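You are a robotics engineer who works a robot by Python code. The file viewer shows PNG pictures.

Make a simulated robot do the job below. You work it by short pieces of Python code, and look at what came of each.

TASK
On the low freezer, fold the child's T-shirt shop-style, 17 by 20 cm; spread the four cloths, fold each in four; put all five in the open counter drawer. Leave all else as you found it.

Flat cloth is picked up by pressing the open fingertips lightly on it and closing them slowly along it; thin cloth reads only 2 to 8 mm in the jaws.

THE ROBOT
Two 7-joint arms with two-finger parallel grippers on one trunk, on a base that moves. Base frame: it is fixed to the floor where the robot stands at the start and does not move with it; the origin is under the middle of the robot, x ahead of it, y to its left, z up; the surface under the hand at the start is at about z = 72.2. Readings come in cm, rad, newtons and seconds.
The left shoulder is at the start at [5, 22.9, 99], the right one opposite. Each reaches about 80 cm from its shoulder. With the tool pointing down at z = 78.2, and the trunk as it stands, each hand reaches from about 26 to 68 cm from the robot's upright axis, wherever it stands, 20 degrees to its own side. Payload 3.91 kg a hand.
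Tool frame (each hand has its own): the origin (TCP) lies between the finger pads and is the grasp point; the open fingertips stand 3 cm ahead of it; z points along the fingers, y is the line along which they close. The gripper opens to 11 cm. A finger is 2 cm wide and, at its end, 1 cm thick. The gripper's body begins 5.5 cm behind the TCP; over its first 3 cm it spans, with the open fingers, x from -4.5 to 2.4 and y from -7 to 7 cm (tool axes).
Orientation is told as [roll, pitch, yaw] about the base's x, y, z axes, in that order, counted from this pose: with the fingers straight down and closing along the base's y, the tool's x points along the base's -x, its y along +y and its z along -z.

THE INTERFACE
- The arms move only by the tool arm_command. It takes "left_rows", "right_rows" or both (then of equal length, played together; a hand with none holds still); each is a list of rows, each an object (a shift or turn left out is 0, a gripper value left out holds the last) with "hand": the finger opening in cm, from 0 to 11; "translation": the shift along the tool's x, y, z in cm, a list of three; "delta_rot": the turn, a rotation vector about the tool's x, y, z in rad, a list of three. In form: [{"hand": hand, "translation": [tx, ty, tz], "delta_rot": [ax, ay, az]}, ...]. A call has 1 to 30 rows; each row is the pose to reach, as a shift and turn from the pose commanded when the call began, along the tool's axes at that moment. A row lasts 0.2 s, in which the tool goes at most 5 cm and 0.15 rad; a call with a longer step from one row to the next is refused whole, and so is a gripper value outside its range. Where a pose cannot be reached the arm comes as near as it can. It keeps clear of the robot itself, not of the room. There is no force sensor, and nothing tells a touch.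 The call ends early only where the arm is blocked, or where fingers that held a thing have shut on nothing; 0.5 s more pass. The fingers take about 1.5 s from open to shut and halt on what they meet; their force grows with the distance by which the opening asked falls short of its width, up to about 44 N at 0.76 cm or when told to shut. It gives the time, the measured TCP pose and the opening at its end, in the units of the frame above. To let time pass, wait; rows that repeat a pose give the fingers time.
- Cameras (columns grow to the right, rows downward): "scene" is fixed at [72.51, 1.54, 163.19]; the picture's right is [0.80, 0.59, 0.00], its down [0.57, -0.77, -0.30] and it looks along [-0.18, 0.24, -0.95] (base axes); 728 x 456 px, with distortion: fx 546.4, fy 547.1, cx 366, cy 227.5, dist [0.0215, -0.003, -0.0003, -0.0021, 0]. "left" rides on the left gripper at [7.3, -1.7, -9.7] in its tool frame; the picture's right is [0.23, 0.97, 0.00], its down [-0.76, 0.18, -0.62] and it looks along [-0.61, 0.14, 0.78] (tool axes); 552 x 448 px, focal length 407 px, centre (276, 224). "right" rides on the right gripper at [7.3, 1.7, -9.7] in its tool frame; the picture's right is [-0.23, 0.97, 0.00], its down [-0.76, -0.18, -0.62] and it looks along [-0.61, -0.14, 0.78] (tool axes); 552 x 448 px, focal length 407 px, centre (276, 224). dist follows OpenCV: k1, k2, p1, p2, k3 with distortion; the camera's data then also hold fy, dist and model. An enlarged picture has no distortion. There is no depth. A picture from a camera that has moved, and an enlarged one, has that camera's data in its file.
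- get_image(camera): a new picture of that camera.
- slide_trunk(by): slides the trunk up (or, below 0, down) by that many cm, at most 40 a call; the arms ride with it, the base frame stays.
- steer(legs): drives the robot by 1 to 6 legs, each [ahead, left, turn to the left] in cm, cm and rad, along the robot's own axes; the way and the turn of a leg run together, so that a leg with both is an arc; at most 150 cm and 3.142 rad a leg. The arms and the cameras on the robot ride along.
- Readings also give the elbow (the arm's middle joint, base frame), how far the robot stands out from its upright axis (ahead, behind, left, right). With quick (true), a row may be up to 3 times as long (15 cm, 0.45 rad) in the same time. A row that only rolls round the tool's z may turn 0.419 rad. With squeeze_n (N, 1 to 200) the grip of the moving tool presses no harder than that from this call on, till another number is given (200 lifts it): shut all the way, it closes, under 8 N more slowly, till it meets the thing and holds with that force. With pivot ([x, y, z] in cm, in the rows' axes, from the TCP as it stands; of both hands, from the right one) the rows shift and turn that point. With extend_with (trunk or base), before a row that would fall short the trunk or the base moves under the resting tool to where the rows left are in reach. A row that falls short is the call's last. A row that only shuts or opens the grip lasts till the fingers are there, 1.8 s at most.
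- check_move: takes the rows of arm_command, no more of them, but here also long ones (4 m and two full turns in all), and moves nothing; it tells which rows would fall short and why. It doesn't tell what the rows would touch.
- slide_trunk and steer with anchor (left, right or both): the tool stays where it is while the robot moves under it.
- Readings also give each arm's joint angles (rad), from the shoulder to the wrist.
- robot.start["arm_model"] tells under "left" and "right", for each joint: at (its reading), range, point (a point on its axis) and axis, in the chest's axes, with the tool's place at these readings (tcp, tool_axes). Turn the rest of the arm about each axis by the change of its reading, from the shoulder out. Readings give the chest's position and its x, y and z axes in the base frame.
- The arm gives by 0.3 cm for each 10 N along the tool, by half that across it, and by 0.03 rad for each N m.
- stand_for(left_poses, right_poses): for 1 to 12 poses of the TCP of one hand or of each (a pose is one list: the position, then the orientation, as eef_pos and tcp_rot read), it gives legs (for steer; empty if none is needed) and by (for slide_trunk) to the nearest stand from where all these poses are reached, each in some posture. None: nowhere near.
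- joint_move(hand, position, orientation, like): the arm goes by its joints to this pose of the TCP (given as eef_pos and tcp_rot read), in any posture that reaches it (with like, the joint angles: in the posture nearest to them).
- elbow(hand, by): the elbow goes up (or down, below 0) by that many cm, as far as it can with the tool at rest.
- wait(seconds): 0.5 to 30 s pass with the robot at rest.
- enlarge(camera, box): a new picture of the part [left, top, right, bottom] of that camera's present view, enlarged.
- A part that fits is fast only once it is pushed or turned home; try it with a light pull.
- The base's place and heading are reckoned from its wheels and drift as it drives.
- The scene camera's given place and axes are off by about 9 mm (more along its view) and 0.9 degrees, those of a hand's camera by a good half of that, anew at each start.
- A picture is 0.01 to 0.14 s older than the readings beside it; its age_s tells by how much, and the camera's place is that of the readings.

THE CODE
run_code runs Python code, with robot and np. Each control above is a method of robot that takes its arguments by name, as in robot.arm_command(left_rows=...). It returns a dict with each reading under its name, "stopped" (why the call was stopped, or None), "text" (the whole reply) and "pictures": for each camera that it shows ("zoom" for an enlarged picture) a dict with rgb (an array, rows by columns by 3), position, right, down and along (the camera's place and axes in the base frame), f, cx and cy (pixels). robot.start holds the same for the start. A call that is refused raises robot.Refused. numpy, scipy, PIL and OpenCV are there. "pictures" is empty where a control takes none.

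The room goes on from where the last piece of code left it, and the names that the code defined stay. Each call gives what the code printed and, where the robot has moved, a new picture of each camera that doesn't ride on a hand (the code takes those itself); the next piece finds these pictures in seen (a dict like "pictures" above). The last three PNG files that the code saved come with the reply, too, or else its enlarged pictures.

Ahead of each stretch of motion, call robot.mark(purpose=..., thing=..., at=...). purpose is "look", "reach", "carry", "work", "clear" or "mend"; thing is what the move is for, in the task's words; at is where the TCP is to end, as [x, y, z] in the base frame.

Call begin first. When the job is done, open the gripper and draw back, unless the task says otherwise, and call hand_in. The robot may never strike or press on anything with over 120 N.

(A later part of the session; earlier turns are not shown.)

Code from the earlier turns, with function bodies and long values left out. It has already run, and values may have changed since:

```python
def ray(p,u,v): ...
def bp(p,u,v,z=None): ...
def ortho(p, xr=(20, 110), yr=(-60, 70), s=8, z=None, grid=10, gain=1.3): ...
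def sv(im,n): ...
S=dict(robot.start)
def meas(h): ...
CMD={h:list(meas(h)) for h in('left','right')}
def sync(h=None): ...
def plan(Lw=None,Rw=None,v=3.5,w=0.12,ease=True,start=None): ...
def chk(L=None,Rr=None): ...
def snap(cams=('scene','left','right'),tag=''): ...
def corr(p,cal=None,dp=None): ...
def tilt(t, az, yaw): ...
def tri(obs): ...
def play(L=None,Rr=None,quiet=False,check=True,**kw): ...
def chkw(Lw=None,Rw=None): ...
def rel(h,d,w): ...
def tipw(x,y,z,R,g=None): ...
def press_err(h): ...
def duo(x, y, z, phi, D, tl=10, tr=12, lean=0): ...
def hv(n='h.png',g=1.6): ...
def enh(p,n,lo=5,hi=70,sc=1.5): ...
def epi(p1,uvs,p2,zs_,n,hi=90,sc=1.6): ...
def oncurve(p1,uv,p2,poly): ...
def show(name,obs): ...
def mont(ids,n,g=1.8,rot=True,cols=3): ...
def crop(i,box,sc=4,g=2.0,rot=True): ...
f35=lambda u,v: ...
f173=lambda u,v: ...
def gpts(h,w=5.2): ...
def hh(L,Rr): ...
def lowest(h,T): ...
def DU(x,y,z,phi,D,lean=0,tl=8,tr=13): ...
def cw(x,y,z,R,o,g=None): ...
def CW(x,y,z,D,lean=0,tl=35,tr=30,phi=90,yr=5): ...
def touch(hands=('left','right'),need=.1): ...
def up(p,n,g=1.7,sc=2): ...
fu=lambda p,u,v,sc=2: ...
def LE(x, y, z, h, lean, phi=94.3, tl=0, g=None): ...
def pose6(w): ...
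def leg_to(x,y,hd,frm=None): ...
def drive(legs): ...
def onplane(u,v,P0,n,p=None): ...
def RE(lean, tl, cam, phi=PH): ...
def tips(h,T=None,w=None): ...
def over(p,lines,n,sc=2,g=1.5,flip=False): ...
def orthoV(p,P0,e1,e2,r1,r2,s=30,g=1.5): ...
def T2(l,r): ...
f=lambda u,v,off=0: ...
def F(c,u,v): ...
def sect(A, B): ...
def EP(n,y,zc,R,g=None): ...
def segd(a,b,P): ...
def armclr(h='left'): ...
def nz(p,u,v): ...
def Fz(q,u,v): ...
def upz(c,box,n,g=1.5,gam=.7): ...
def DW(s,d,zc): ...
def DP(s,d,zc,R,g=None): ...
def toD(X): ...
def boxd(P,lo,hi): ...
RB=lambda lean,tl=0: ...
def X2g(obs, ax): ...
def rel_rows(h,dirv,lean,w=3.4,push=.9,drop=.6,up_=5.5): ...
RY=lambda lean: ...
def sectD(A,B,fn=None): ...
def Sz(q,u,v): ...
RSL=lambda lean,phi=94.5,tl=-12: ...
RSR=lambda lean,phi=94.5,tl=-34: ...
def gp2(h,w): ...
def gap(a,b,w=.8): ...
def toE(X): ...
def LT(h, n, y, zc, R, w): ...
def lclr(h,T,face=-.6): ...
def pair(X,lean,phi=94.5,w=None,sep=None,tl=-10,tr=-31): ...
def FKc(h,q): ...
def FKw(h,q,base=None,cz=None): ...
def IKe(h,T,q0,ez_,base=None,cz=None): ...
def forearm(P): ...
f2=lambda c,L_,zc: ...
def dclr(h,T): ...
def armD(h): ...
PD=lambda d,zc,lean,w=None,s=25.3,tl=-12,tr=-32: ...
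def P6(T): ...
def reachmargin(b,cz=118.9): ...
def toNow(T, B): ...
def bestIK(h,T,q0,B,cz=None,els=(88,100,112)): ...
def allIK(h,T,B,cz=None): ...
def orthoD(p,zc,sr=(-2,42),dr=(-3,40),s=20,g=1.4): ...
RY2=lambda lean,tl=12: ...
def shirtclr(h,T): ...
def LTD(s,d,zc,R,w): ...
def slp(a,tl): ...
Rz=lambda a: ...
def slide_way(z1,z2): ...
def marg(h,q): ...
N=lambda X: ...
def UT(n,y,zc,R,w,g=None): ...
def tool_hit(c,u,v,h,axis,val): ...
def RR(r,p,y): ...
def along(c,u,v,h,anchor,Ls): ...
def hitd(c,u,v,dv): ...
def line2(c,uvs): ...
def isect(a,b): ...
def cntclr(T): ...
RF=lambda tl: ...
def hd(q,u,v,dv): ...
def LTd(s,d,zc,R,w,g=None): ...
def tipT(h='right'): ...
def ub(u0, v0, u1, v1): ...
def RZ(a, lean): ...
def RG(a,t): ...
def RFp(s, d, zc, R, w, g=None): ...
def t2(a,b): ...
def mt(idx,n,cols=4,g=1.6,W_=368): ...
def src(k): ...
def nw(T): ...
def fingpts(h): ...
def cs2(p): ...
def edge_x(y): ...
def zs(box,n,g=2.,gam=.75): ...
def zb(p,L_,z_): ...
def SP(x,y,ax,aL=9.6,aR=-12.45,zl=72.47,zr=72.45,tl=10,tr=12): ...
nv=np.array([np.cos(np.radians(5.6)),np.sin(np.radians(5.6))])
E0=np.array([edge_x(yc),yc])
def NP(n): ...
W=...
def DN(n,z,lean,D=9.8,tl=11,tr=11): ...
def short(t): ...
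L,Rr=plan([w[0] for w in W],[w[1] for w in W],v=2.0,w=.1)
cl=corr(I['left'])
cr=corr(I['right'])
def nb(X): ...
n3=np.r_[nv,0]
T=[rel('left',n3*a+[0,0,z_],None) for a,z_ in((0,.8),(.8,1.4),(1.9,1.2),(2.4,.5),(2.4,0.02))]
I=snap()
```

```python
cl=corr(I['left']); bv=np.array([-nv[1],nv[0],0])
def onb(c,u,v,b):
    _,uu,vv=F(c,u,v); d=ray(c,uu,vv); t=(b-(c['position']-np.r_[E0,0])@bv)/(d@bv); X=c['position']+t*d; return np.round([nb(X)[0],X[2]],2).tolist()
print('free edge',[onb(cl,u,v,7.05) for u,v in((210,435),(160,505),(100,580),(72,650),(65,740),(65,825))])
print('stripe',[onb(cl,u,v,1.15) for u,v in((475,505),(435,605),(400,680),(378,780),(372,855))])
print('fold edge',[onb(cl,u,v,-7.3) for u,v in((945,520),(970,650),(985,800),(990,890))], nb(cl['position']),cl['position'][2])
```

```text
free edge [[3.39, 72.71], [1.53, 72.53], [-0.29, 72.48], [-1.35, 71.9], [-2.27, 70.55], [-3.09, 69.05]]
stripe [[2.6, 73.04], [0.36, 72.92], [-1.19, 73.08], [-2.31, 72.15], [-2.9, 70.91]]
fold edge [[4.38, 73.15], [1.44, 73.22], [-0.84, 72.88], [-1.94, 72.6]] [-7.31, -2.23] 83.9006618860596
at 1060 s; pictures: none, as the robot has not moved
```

```python
play([rel('left',n3*a,None) for a in(.3,.8,1.0)],[rel('right',n3*a,None) for a in(.35,.85,1.05)],quiet=True)
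I=snap(('left',)); up(I['left'],'a.png',g=1.5)
BC=(-6.3,-4.5,0.0)
robot.mark(purpose='reach',thing='striped cloth (its two overhanging corners)',at=list(np.round(DN(-1,72.7,46,tl=8,tr=22)[0][0],1)))
tL,tR=[toNow(t,BC) for t in DN(-6,79,40,10.4,8,22)]
print(np.round(tL[0],1),np.round(tR[0],1))
pl,Rl=CMD['left']; pr,Rr_=CMD['right']
Lw=[(pl+[0,0,2.5],Rl,7),tipw(36.5,-5,79,tilt(22,-25,-40),7),(tL[0],tL[1],7)]
Rw=[(pr+[0,0,3.5],Rr_,7),tipw(49,-15,81,tilt(18,100,140),7),(tR[0],tR[1],7)]
L,Rr=plan(Lw,Rw,v=3,w=.135); print(len(L),hh(L,Rr).min(),lclr('left',L).min(0),lclr('right',Rr).min(0),chk(L,Rr))
```

```text
[35.5 -3.4 81.2] [ 37.  -15.2  81.1]
16 6.1 [ 1.2  12.19  9.27] [ 1.49 10.14  9.03] right hand would fall short: row 15, 16 (row 15: joint 4 at its end (1 is at the shoulder); short by 1.6 cm and 0.087 rad; the last pose is in reach with the trunk moved by 10.0 cm; with extend_with the robot looks for a place from which the rows are in reach)
at 1061 s; pictures: scene, a.png
```

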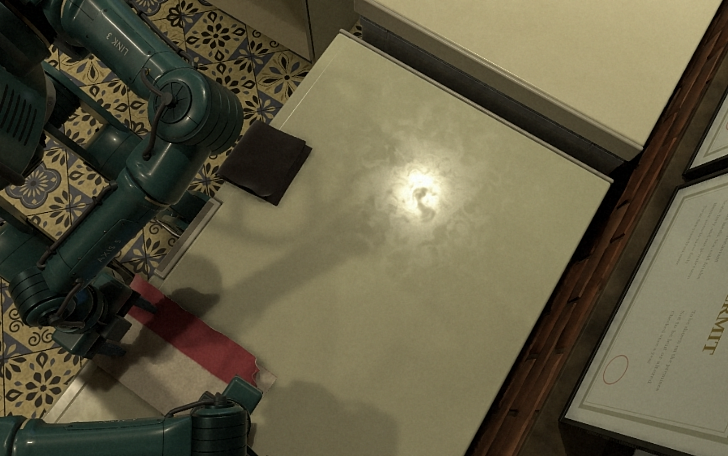

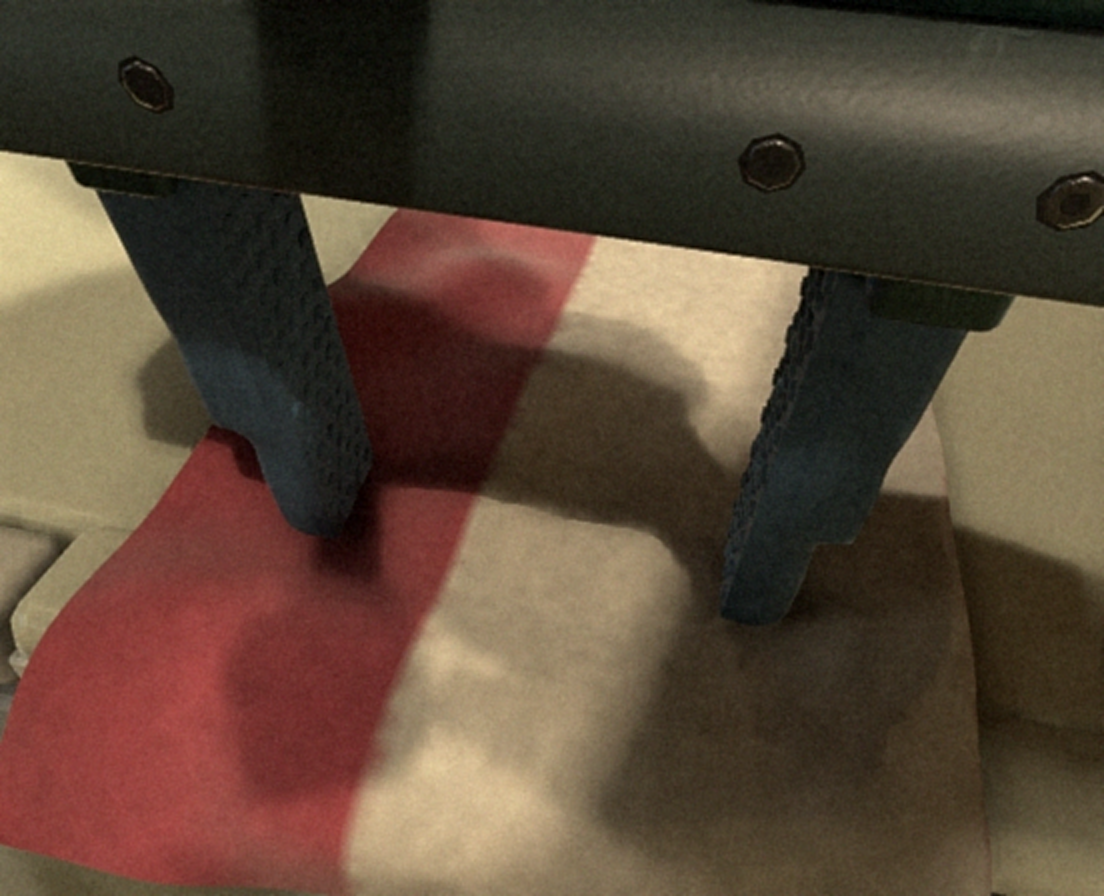

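```python
BC=(-6.8,-4.5,0.0)
tL,tR=[toNow(t,BC) for t in DN(-2.8,79,38,10.2,8,22)]
Lw=[(pl+[0,0,2.5],Rl,7),tipw(38.5,-6,79,tilt(20,-15,-40),7.5),(tL[0],tL[1],8)]
Rw=[(pr+[0,0,3.5],Rr_,7),tipw(50,-15,81,tilt(18,100,140),7.5),(tR[0],tR[1],8)]
L,Rr=plan(Lw,Rw,v=3,w=.135); t=chk(L,Rr); print(len(L),hh(L,Rr).min(),lclr('left',L).min(0),lclr('right',Rr).min(0),t)
if 'every row' in t:
    play(L,Rr,quiet=True)
    r=drive([leg_to(BC[0],BC[1],0)])
    I=snap(); up(I['left'],'a.png',g=1.5); up(I['right'],'b.png',g=1.5)
    sv(ortho(cs2(I['scene']),(28,66),(-24,4),s=22,z=72.6,grid=2,gain=1.6),'o.png')
```

```text
15 5.9 [ 1.24 12.23  9.23] [ 1.55 10.14  8.11] every row is in reach
None : [[1.0, -0.0024, 0.0002], [0.0024, 1.0, 0.0], [-0.0002, 0.0, 1.0]]
  left pos [29.61 -5.52 81.36] rpy [ 38.1  -6.  -88.9] w 8.06 err [0. 0. 0.] aerr 0.000 elb [26.2, 18.2, 114.61]
  right pos [ 30.89 -17.16  81.21] rpy [-39.8 -17.4 110. ] w 7.88 err [0. 0. 0.] aerr 0.000 elb [13.92, -54.09, 100.81]
  t 1065.6 chest [-6.83, -4.44, 100.98] base [-6.78, -4.52, 0.003]
at 1066 s; pictures: scene, a.png, b.png, o.png
```

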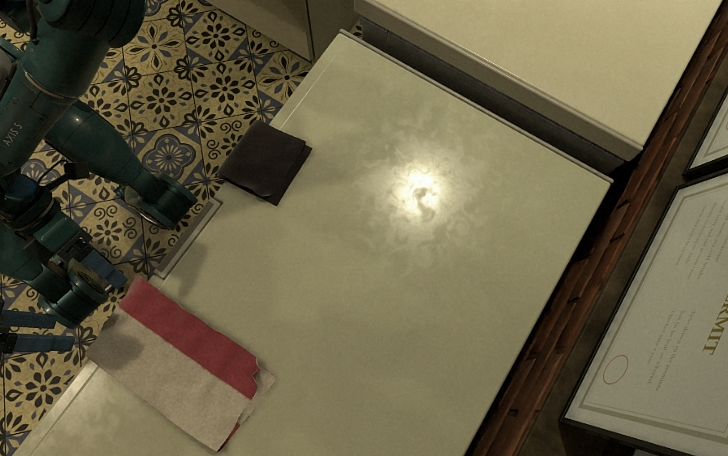

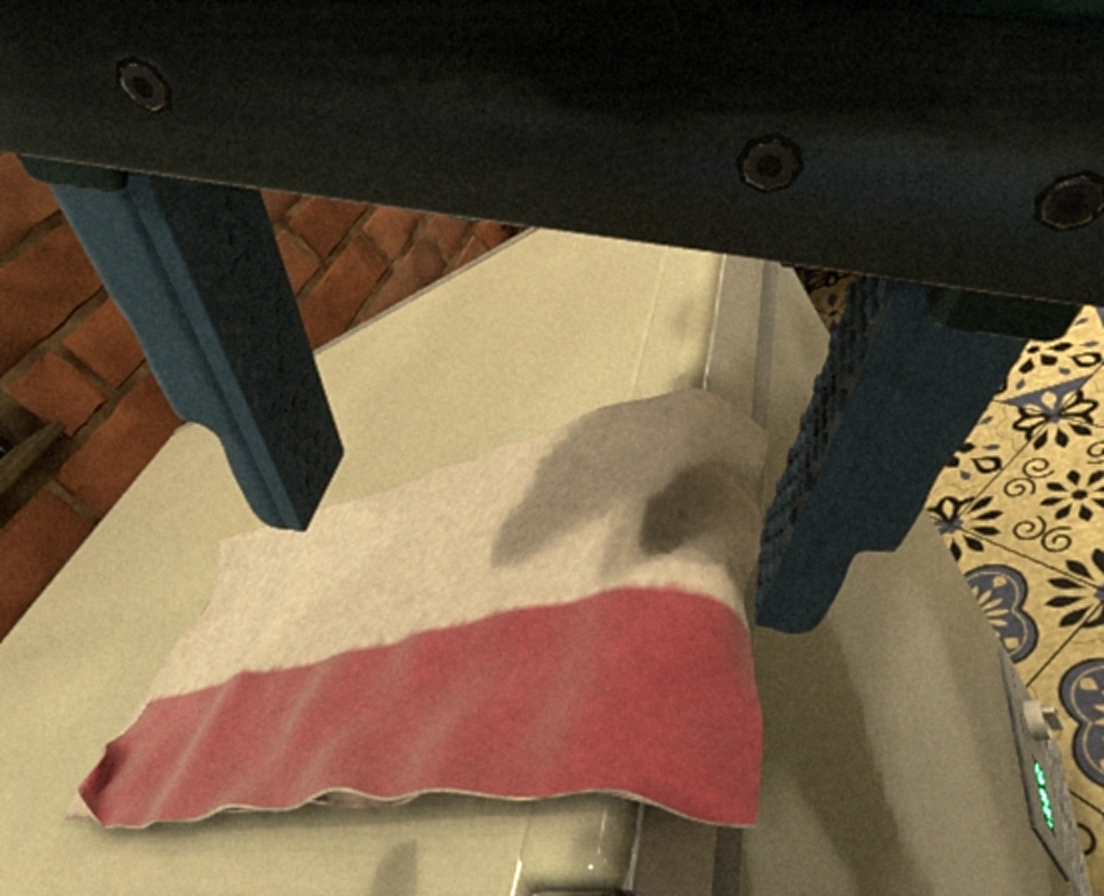

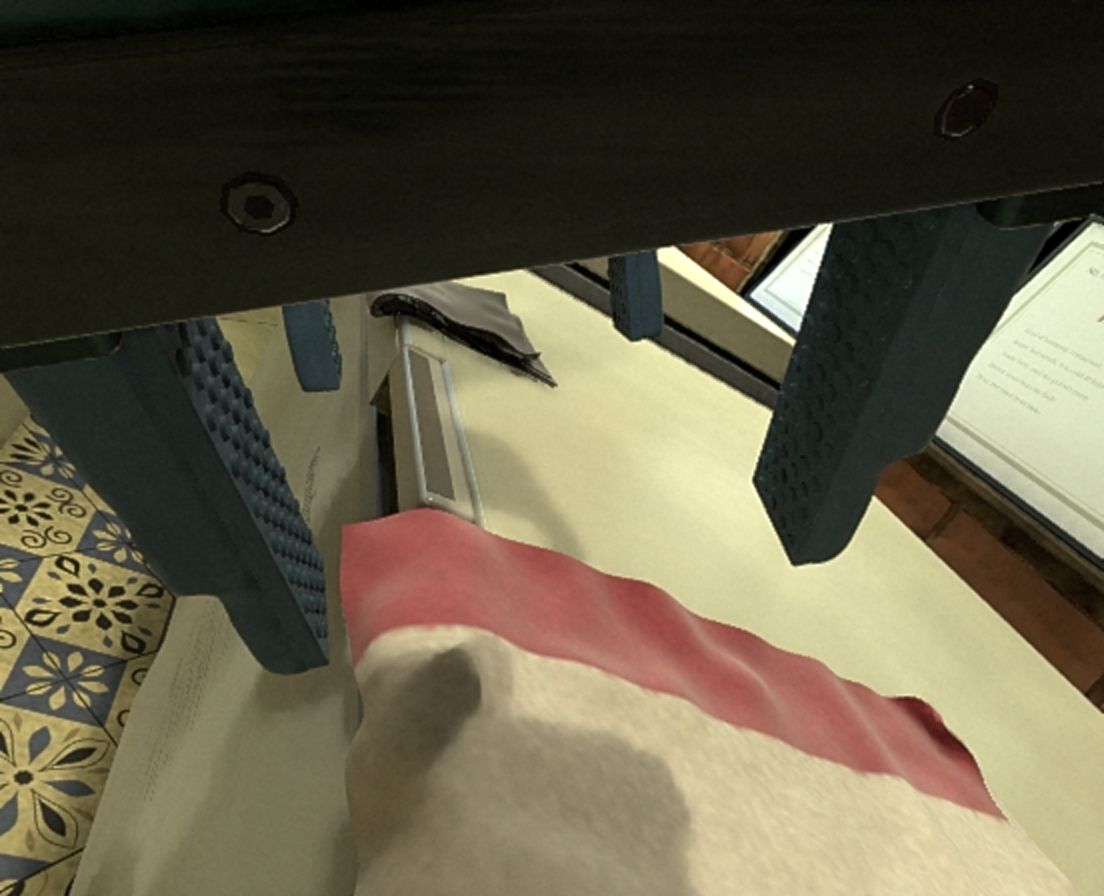

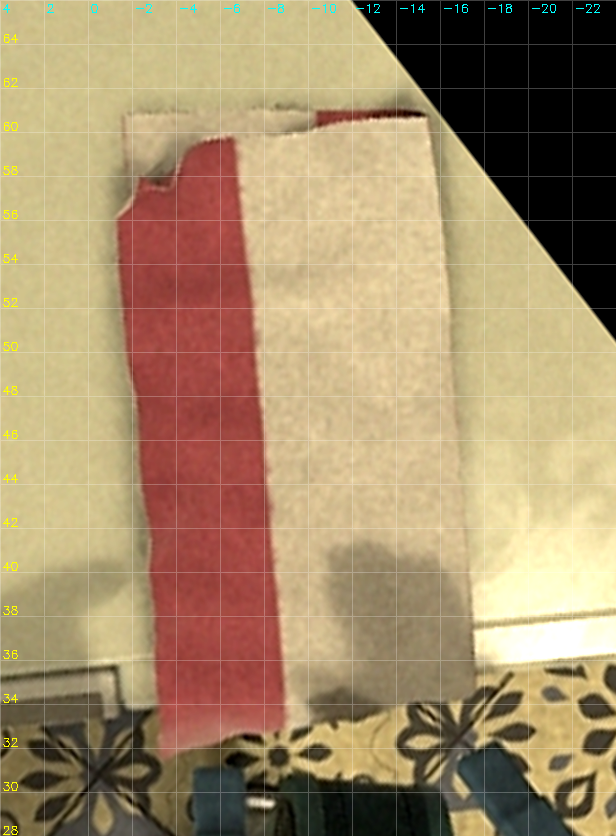

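```python
pl=corr(upz('left',ub(520,360,960,890),'a.png',1.4,.7))
pr=corr(upz('right',ub(220,480,620,895),'b.png',1.4,.7))
cl=corr(I['left']); cr=corr(I['right'])
X,e=tri([F(cl,756,826),F(cr,341,527)]); print('free corner',nb(X),X[2],e)
X,e=tri([F(cl,749,630),F(cr,355,668)]); print('stripe end',nb(X),X[2],e)
print('fold edge',[onb(cl,u,v,-7.3) for u,v in((560,425),(640,400),(700,390),(735,405),(767,437))])
print('free edge',[onb(cl,u,v,7.05) for u,v in((440,790),(540,798),(620,792),(690,815),(756,826))])
print('lid edge',[onb(cl,u,v,b) for u,v,b in((636,830,8.5),)],[nb(bp(*F(cl,u,v),71.7)) for u,v in((634,850),(705,380),(724,260))])
print(nb(cl['position']),cl['position'][2],nb(cr['position']),cr['position'][2])
```

```text
free corner [-3.05, 6.83] 71.00500928961294 [0.08, 0.08]
stripe end [-2.21, 1.24] 70.32488461057484 [0.07, 0.07]
fold edge [[4.42, 73.19], [1.07, 72.93], [-1.02, 72.42], [-1.76, 71.35], [-2.08, 69.6]]
free edge [[3.46, 73.98], [0.98, 73.24], [-1.16, 73.21], [-2.17, 72.05], [-3.36, 71.43]]
lid edge [[-2.65, 74.53]] [[-0.65, 7.57], [-0.64, -8.88], [-0.68, -17.17]]
[-11.46, 14.42] 86.81294180287637 [-9.33, -16.39] 84.84962859335249
at 1066 s; pictures: a.png, b.png
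```

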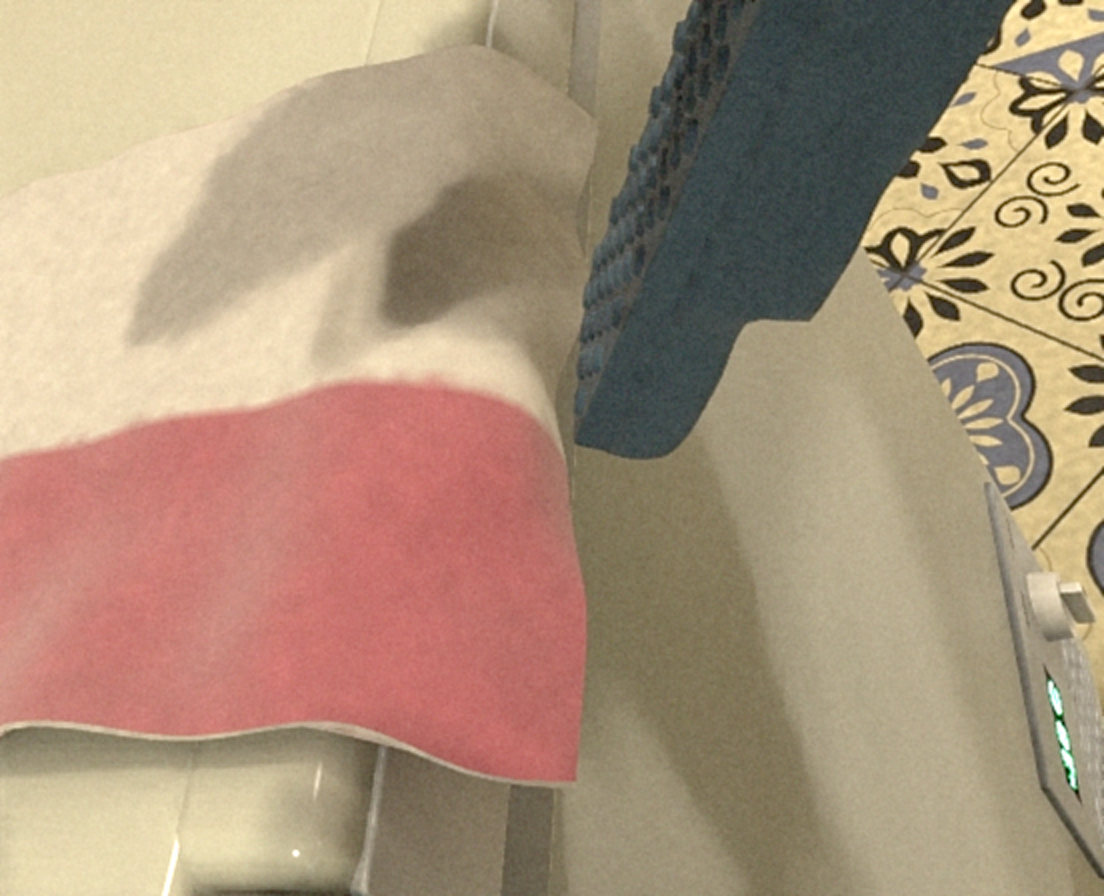

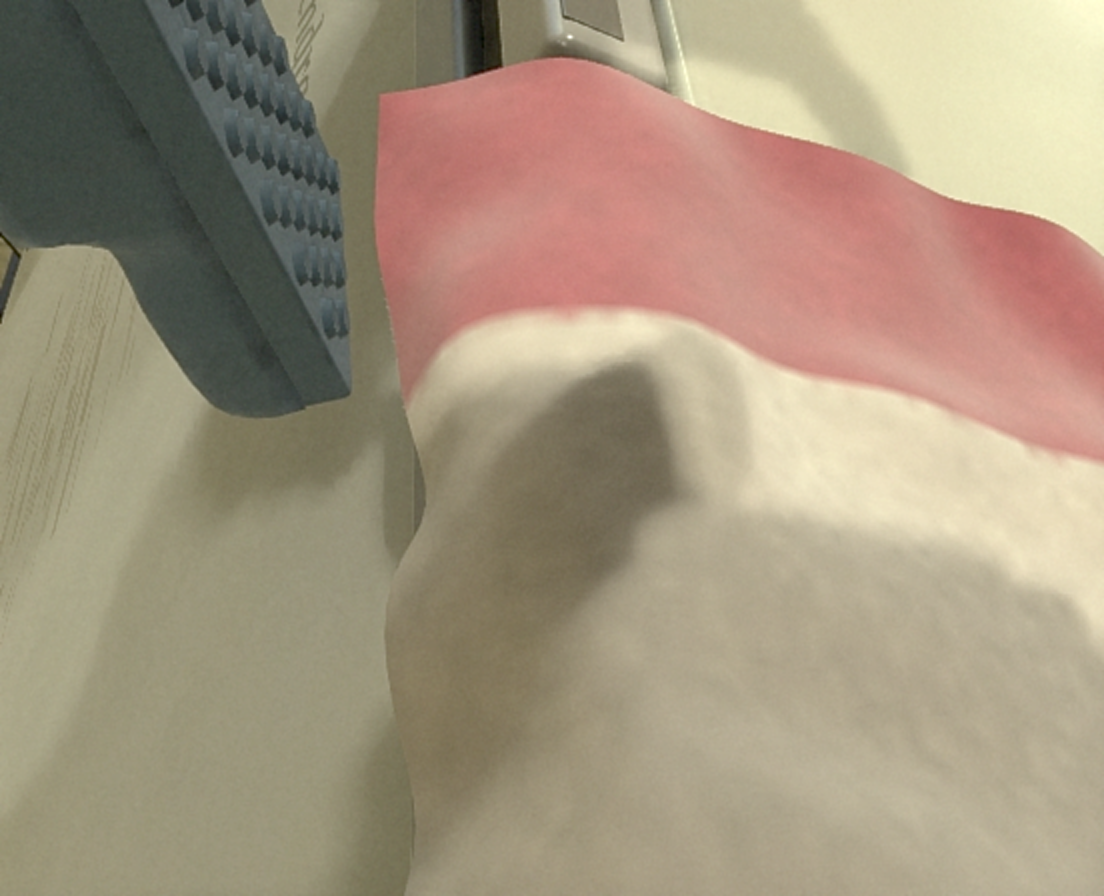

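```python
sync()
lam=48; uu=np.array([np.cos(np.radians(lam)),np.sin(np.radians(lam))]); TRt=24
def LO(n,z,w,g=True,lean=None):
    le=lam if lean is None else lean; u_=np.array([np.cos(np.radians(le)),np.sin(np.radians(le))])
    c=np.array([n,z])+u_*w/2; M_=NP(c[0])+(-0.15)*bv[:2]
    a,b=DU(*M_,c[1],95.6,9.7,le,8,TRt)
    return (a[0],a[1],w if g else None),(b[0],b[1],w if g else None)
W=[LO(-5.2,72.5,8,False,44),LO(-4.7,68.3,8,False),LO(-4.55,66.75,8,False)]
W2=[LO(-2.2,69.3,4.4),LO(-1.35,70.3,3.2),LO(-1.3,71.7,2.2),LO(-1.3,72.7,1.0)]
print(short(chkw([w[0] for w in W+W2],[w[1] for w in W+W2])))
L,Rr=plan([w[0] for w in W],[w[1] for w in W],v=1.8,w=.1); print(len(L),hh(L,Rr).min(),lclr('left',L)[-3:],lclr('right',Rr)[-3:],chk(L,Rr))
```

```text
OK
7 5.8 [[ 2.65 10.97  8.73]
 [ 1.09  9.92  7.53]
 [ 0.5   9.55  7.11]] [[2.47 7.05 7.15]
 [0.91 5.97 5.96]
 [0.32 5.62 5.53]] every row is in reach
at 1066 s; pictures: scene
```

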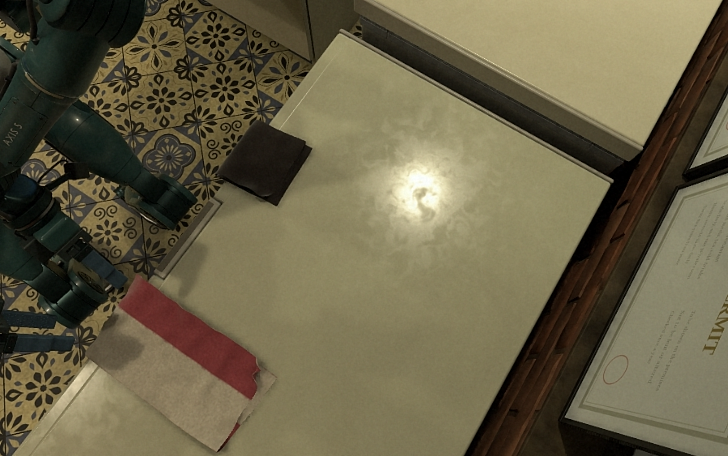

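```python
_LO=LO
def LO(n,z,w,g=True,lean=None):
    a,b=_LO(n,z,w,g,lean); return a,(b[0]+[0,0,.15],b[1],b[2])
W=[LO(-5.2,72.5,8,False,44),LO(-4.7,68.3,8,False),LO(-4.55,66.75,8,False)]
L,Rr=plan([w[0] for w in W],[w[1] for w in W],v=1.6,w=.1)
play(L,Rr)
I=snap(); up(I['left'],'a.png',g=1.5); up(I['right'],'b.png',g=1.5)
```

```text
left pos [30.08 -5.97 71.71] rpy [ 48.5  -5.2 -90.3] w 8.08 err [-0.   -0.06  0.03] aerr 0.004 elb [28.61, 13.4, 104.5]
  right pos [ 31.42 -17.19  71.76] rpy [-50.7 -15.9 113.9] w 7.88 err [ 0.07 -0.04  0.08] aerr 0.003 elb [4.48, -52.31, 83.57]
  t 1068.5 chest [-6.87, -4.44, 100.97] base [-6.83, -4.53, 0.003]
at 1068 s; pictures: scene, a.png, b.png
```

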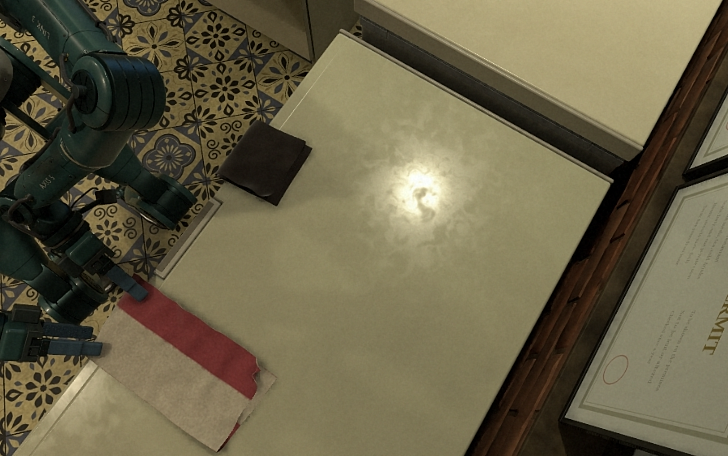

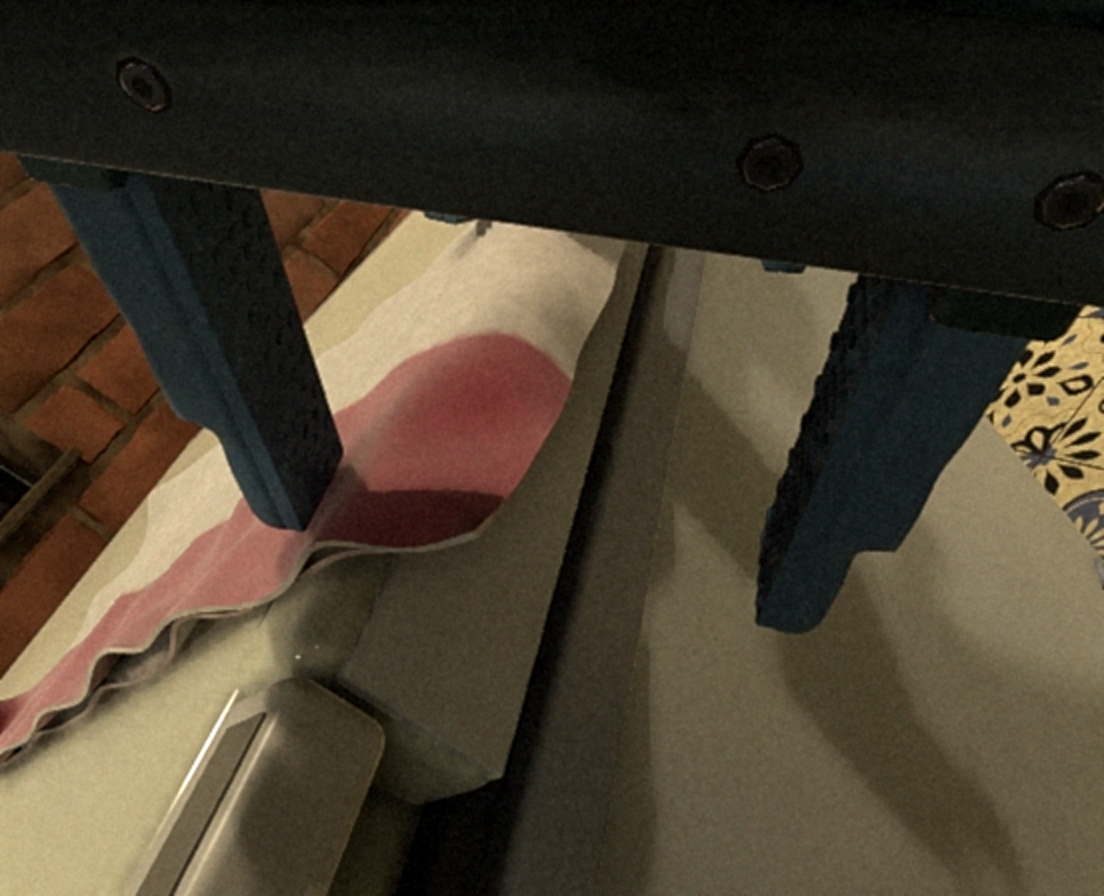

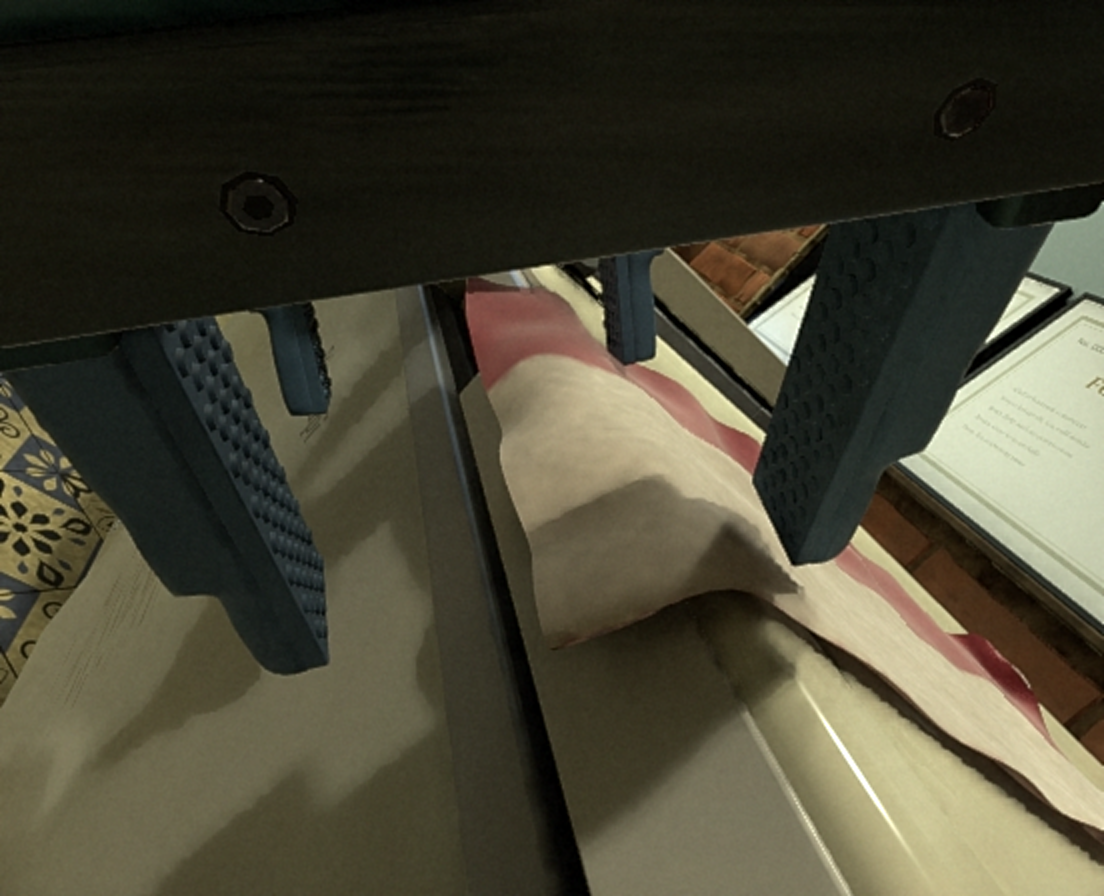

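```python
cl0,cr0=cl,cr
cl=corr(I['left']); cr=corr(I['right'])
for nm,obs in (('free corner',[F(cl,480,533),F(cr,468,281)]),('stripe',[F(cl,571,381),F(cr,487,388)]),('fold corner',[F(cr,553,648),F(cl0,767,437)])):
    X,e=tri(obs); print(nm,nb(X),round(X[2],2),e)
print('fold edge',[onb(cr,u,v,-7.3) for u,v in((553,648),(620,625),(690,595),(745,590),(800,625))])
print('free edge',[onb(cl,u,v,6.9) for u,v in((480,533),(400,548),(320,542),(280,595))])
print('end edge R',[onb(cr,535,570,b) for b in(-5.5,-4.5,-3.5)], 'L',[onb(cl,520,478,b) for b in(5.2,4.6,4)])
print('face top',[nb(bp(*F(cr,u,v),z_)) for u,v,z_ in((745,710,71.5),(845,890,71.5))],[nb(bp(*F(cl,u,v),71.5)) for u,v in((345,665),(385,575))])
X,e=tri([F(cl,502,778),F(cr,479,373)]); print('lid lower corner',nb(X),X[2],e)
X,e=tri([F(cl,502,778),F(cr,461,396)]); print('lid lower corner',nb(X),X[2],e)
```

```text
free corner [-3.06, 6.43] 71.34 [0.02, 0.02]
stripe [-2.44, 1.18] 70.31 [0.03, 0.03]
fold corner [-2.11, -7.29] 69.58 [0.04, 0.04]
fold edge [[-2.16, 69.56], [-1.57, 70.45], [-1.04, 71.47], [-0.34, 72.04], [1.01, 72.13]]
free edge [[-3.6, 71.63], [-2.21, 72.1], [-1.13, 72.92], [0.87, 72.55]]
end edge R [[-2.2, 69.74], [-1.57, 69.34], [-0.94, 68.94]] L [[-3.28, 71.15], [-2.69, 70.84], [-2.1, 70.52]]
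face top [[-1.61, -10.05], [-1.73, -12.42]] [[-0.61, 8.11], [-0.53, 6.3]]
lid lower corner [-0.54, 8.36] 68.59963021623776 [0.44, 0.44]
lid lower corner [-0.33, 8.16] 67.98498035543716 [0.05, 0.05]
at 1068 s; pictures: none, as the robot has not moved
```

```python
play([rel('left',[0,0,-.25],None)],[rel('right',[0,0,-.35],None)],quiet=True); print(press_err('left'),press_err('right'))
touch(need=.12)
play([rel('left',n3*a,None) for a in(.4,1.1,1.8,2.1)],[rel('right',n3*a,None) for a in(.4,1.1,1.8,2.1)])
I=snap(); up(I['left'],'a.png',g=1.5); up(I['right'],'b.png',g=1.5)
```

```text
0.18269561187058514 0.10414108136453137
lower ['right'] [np.float64(0.17), np.float64(0.27)]
  left pos [32.12 -5.81 71.65] rpy [ 48.9  -5.2 -90.5] w 8.1 err [-0.05 -0.11  0.22] aerr 0.011 elb [28.71, 14.31, 104.81]
  right pos [ 33.47 -16.99  71.41] rpy [-50.9 -15.7 114. ] w 7.92 err [ 0.03 -0.05  0.3 ] aerr 0.007 elb [4.0, -50.49, 81.11]
  t 1070.8 chest [-6.92, -4.47, 101.03] base [-6.83, -4.53, 0.003]
at 1071 s; pictures: scene, a.png, b.png
```

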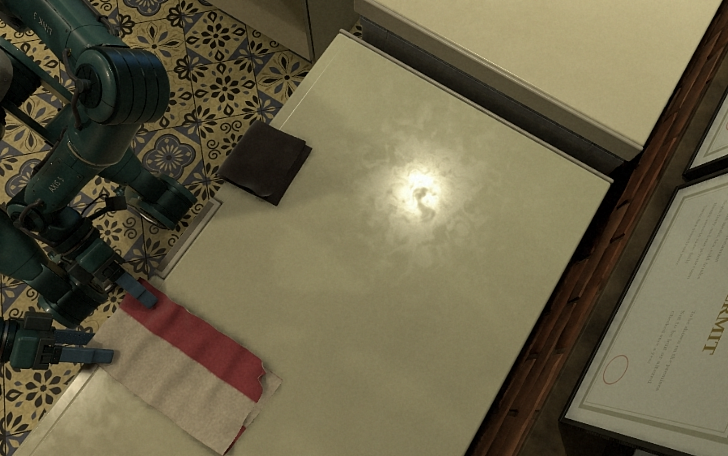

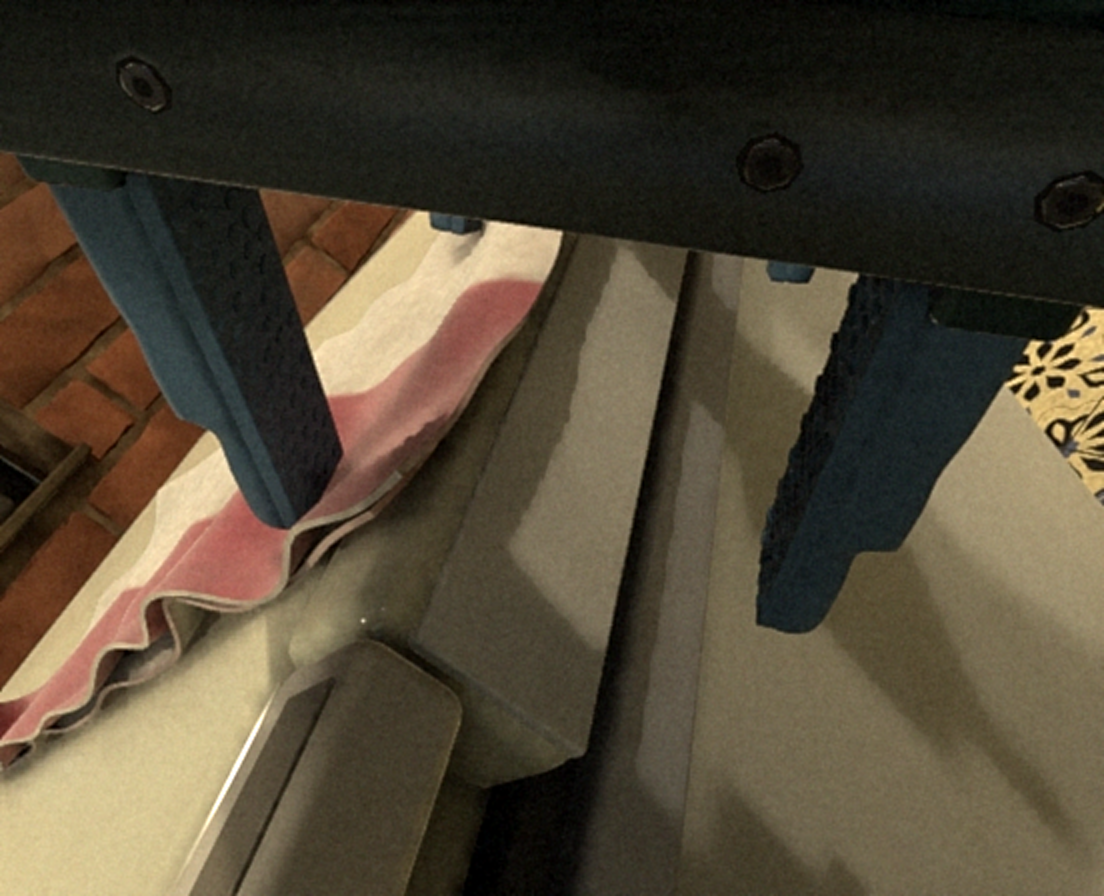

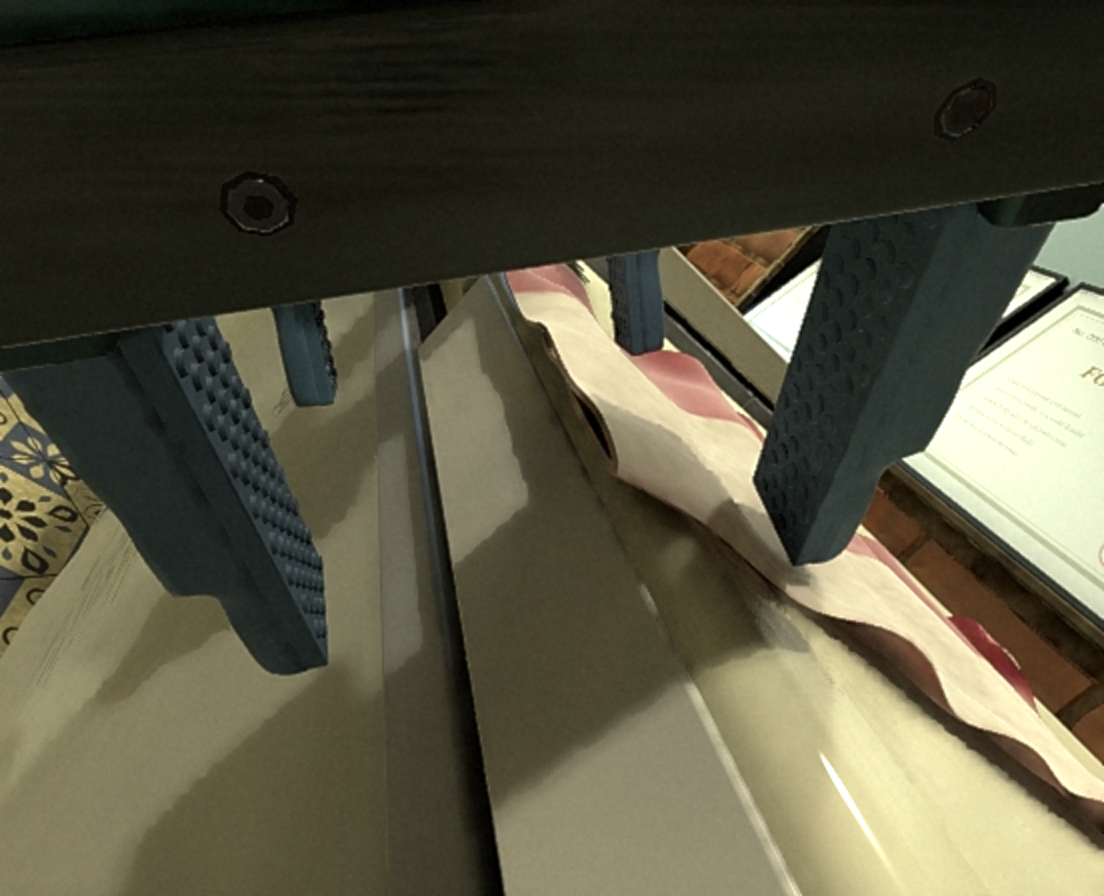

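```python
play([rel('left',-n3*a+[0,0,.03],None) for a in(.4,1.1,1.8,2.15)],[rel('right',-n3*a+[0,0,.1],None) for a in(.4,1.1,1.8,2.15)])
I=snap(('left','right')); up(I['left'],'a.png',g=1.5); up(I['right'],'b.png',g=1.5)
def tips(h):
    p,R=meas(h); b=R[:,1]*np.sign(R[2,1]); w=S[h+'_gripper_width']; c=p+2.95*R[:,2]
    return [nb(c+s_*b*w/2)+[round((c+s_*b*w/2)[2],2)] for s_ in(1,-1)]
print(tips('left'),tips('right'))
```

```text
left pos [30.15 -6.01 71.63] rpy [ 48.9  -5.2 -90.3] w 8.12 err [ 0.12 -0.1   0.17] aerr 0.012 elb [28.7, 13.39, 104.28]
  right pos [ 31.33 -17.18  71.4 ] rpy [-50.7 -15.8 113.9] w 7.92 err [ 0.03 -0.03  0.19] aerr 0.003 elb [1.79, -50.49, 80.59]
  t 1072.1 chest [-6.9, -4.46, 101.01] base [-6.83, -4.53, 0.003]
[[0.89, 4.6, np.float64(72.75)], [-4.47, 4.6, np.float64(66.65)]] [[0.75, -5.03, np.float64(72.55)], [-4.54, -5.02, np.float64(66.65)]]
at 1072 s; pictures: scene, a.png, b.png
```

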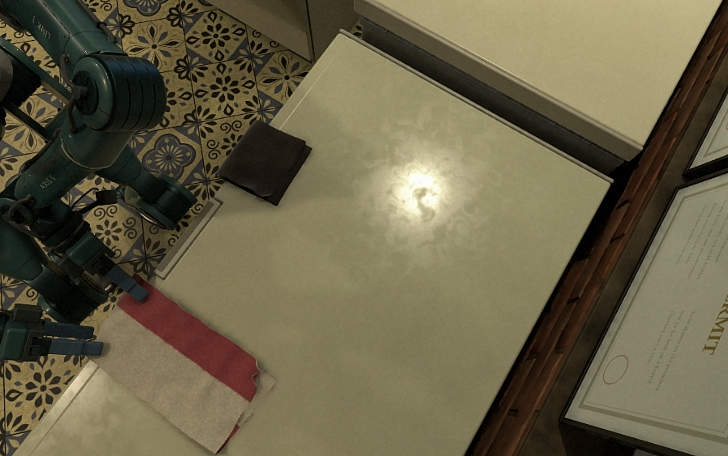

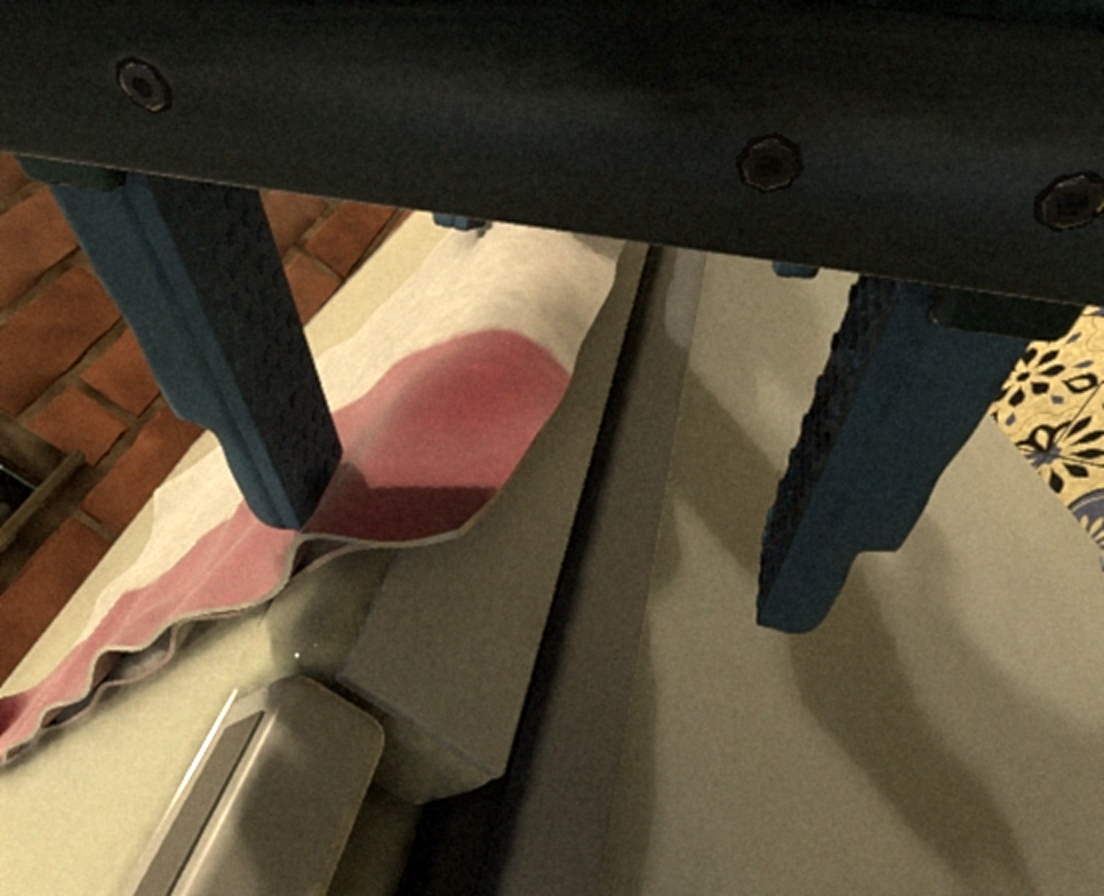

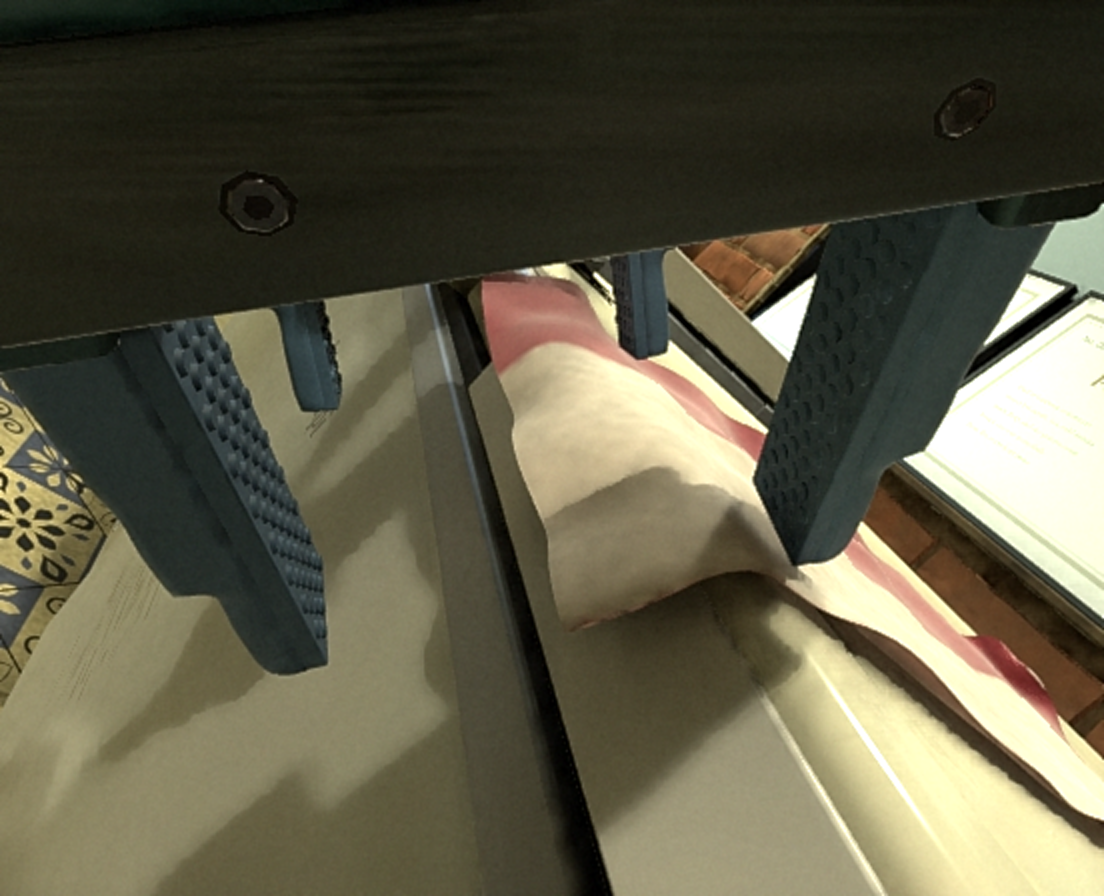

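```python
play([rel('left',n3*a,None) for a in(.4,1.0,1.3)],[rel('right',n3*a,None) for a in(.45,1.1,1.45)],quiet=True)
I=snap(('left','right')); up(I['left'],'a.png',g=1.5); up(I['right'],'b.png',g=1.5)
print(tips('left'),tips('right'))
```

```text
[[1.99, 4.6, np.float64(72.75)], [-3.37, 4.62, np.float64(66.67)]] [[2.14, -5.07, np.float64(72.56)], [-3.14, -5.06, np.float64(66.68)]]
at 1073 s; pictures: scene, a.png, b.png
```

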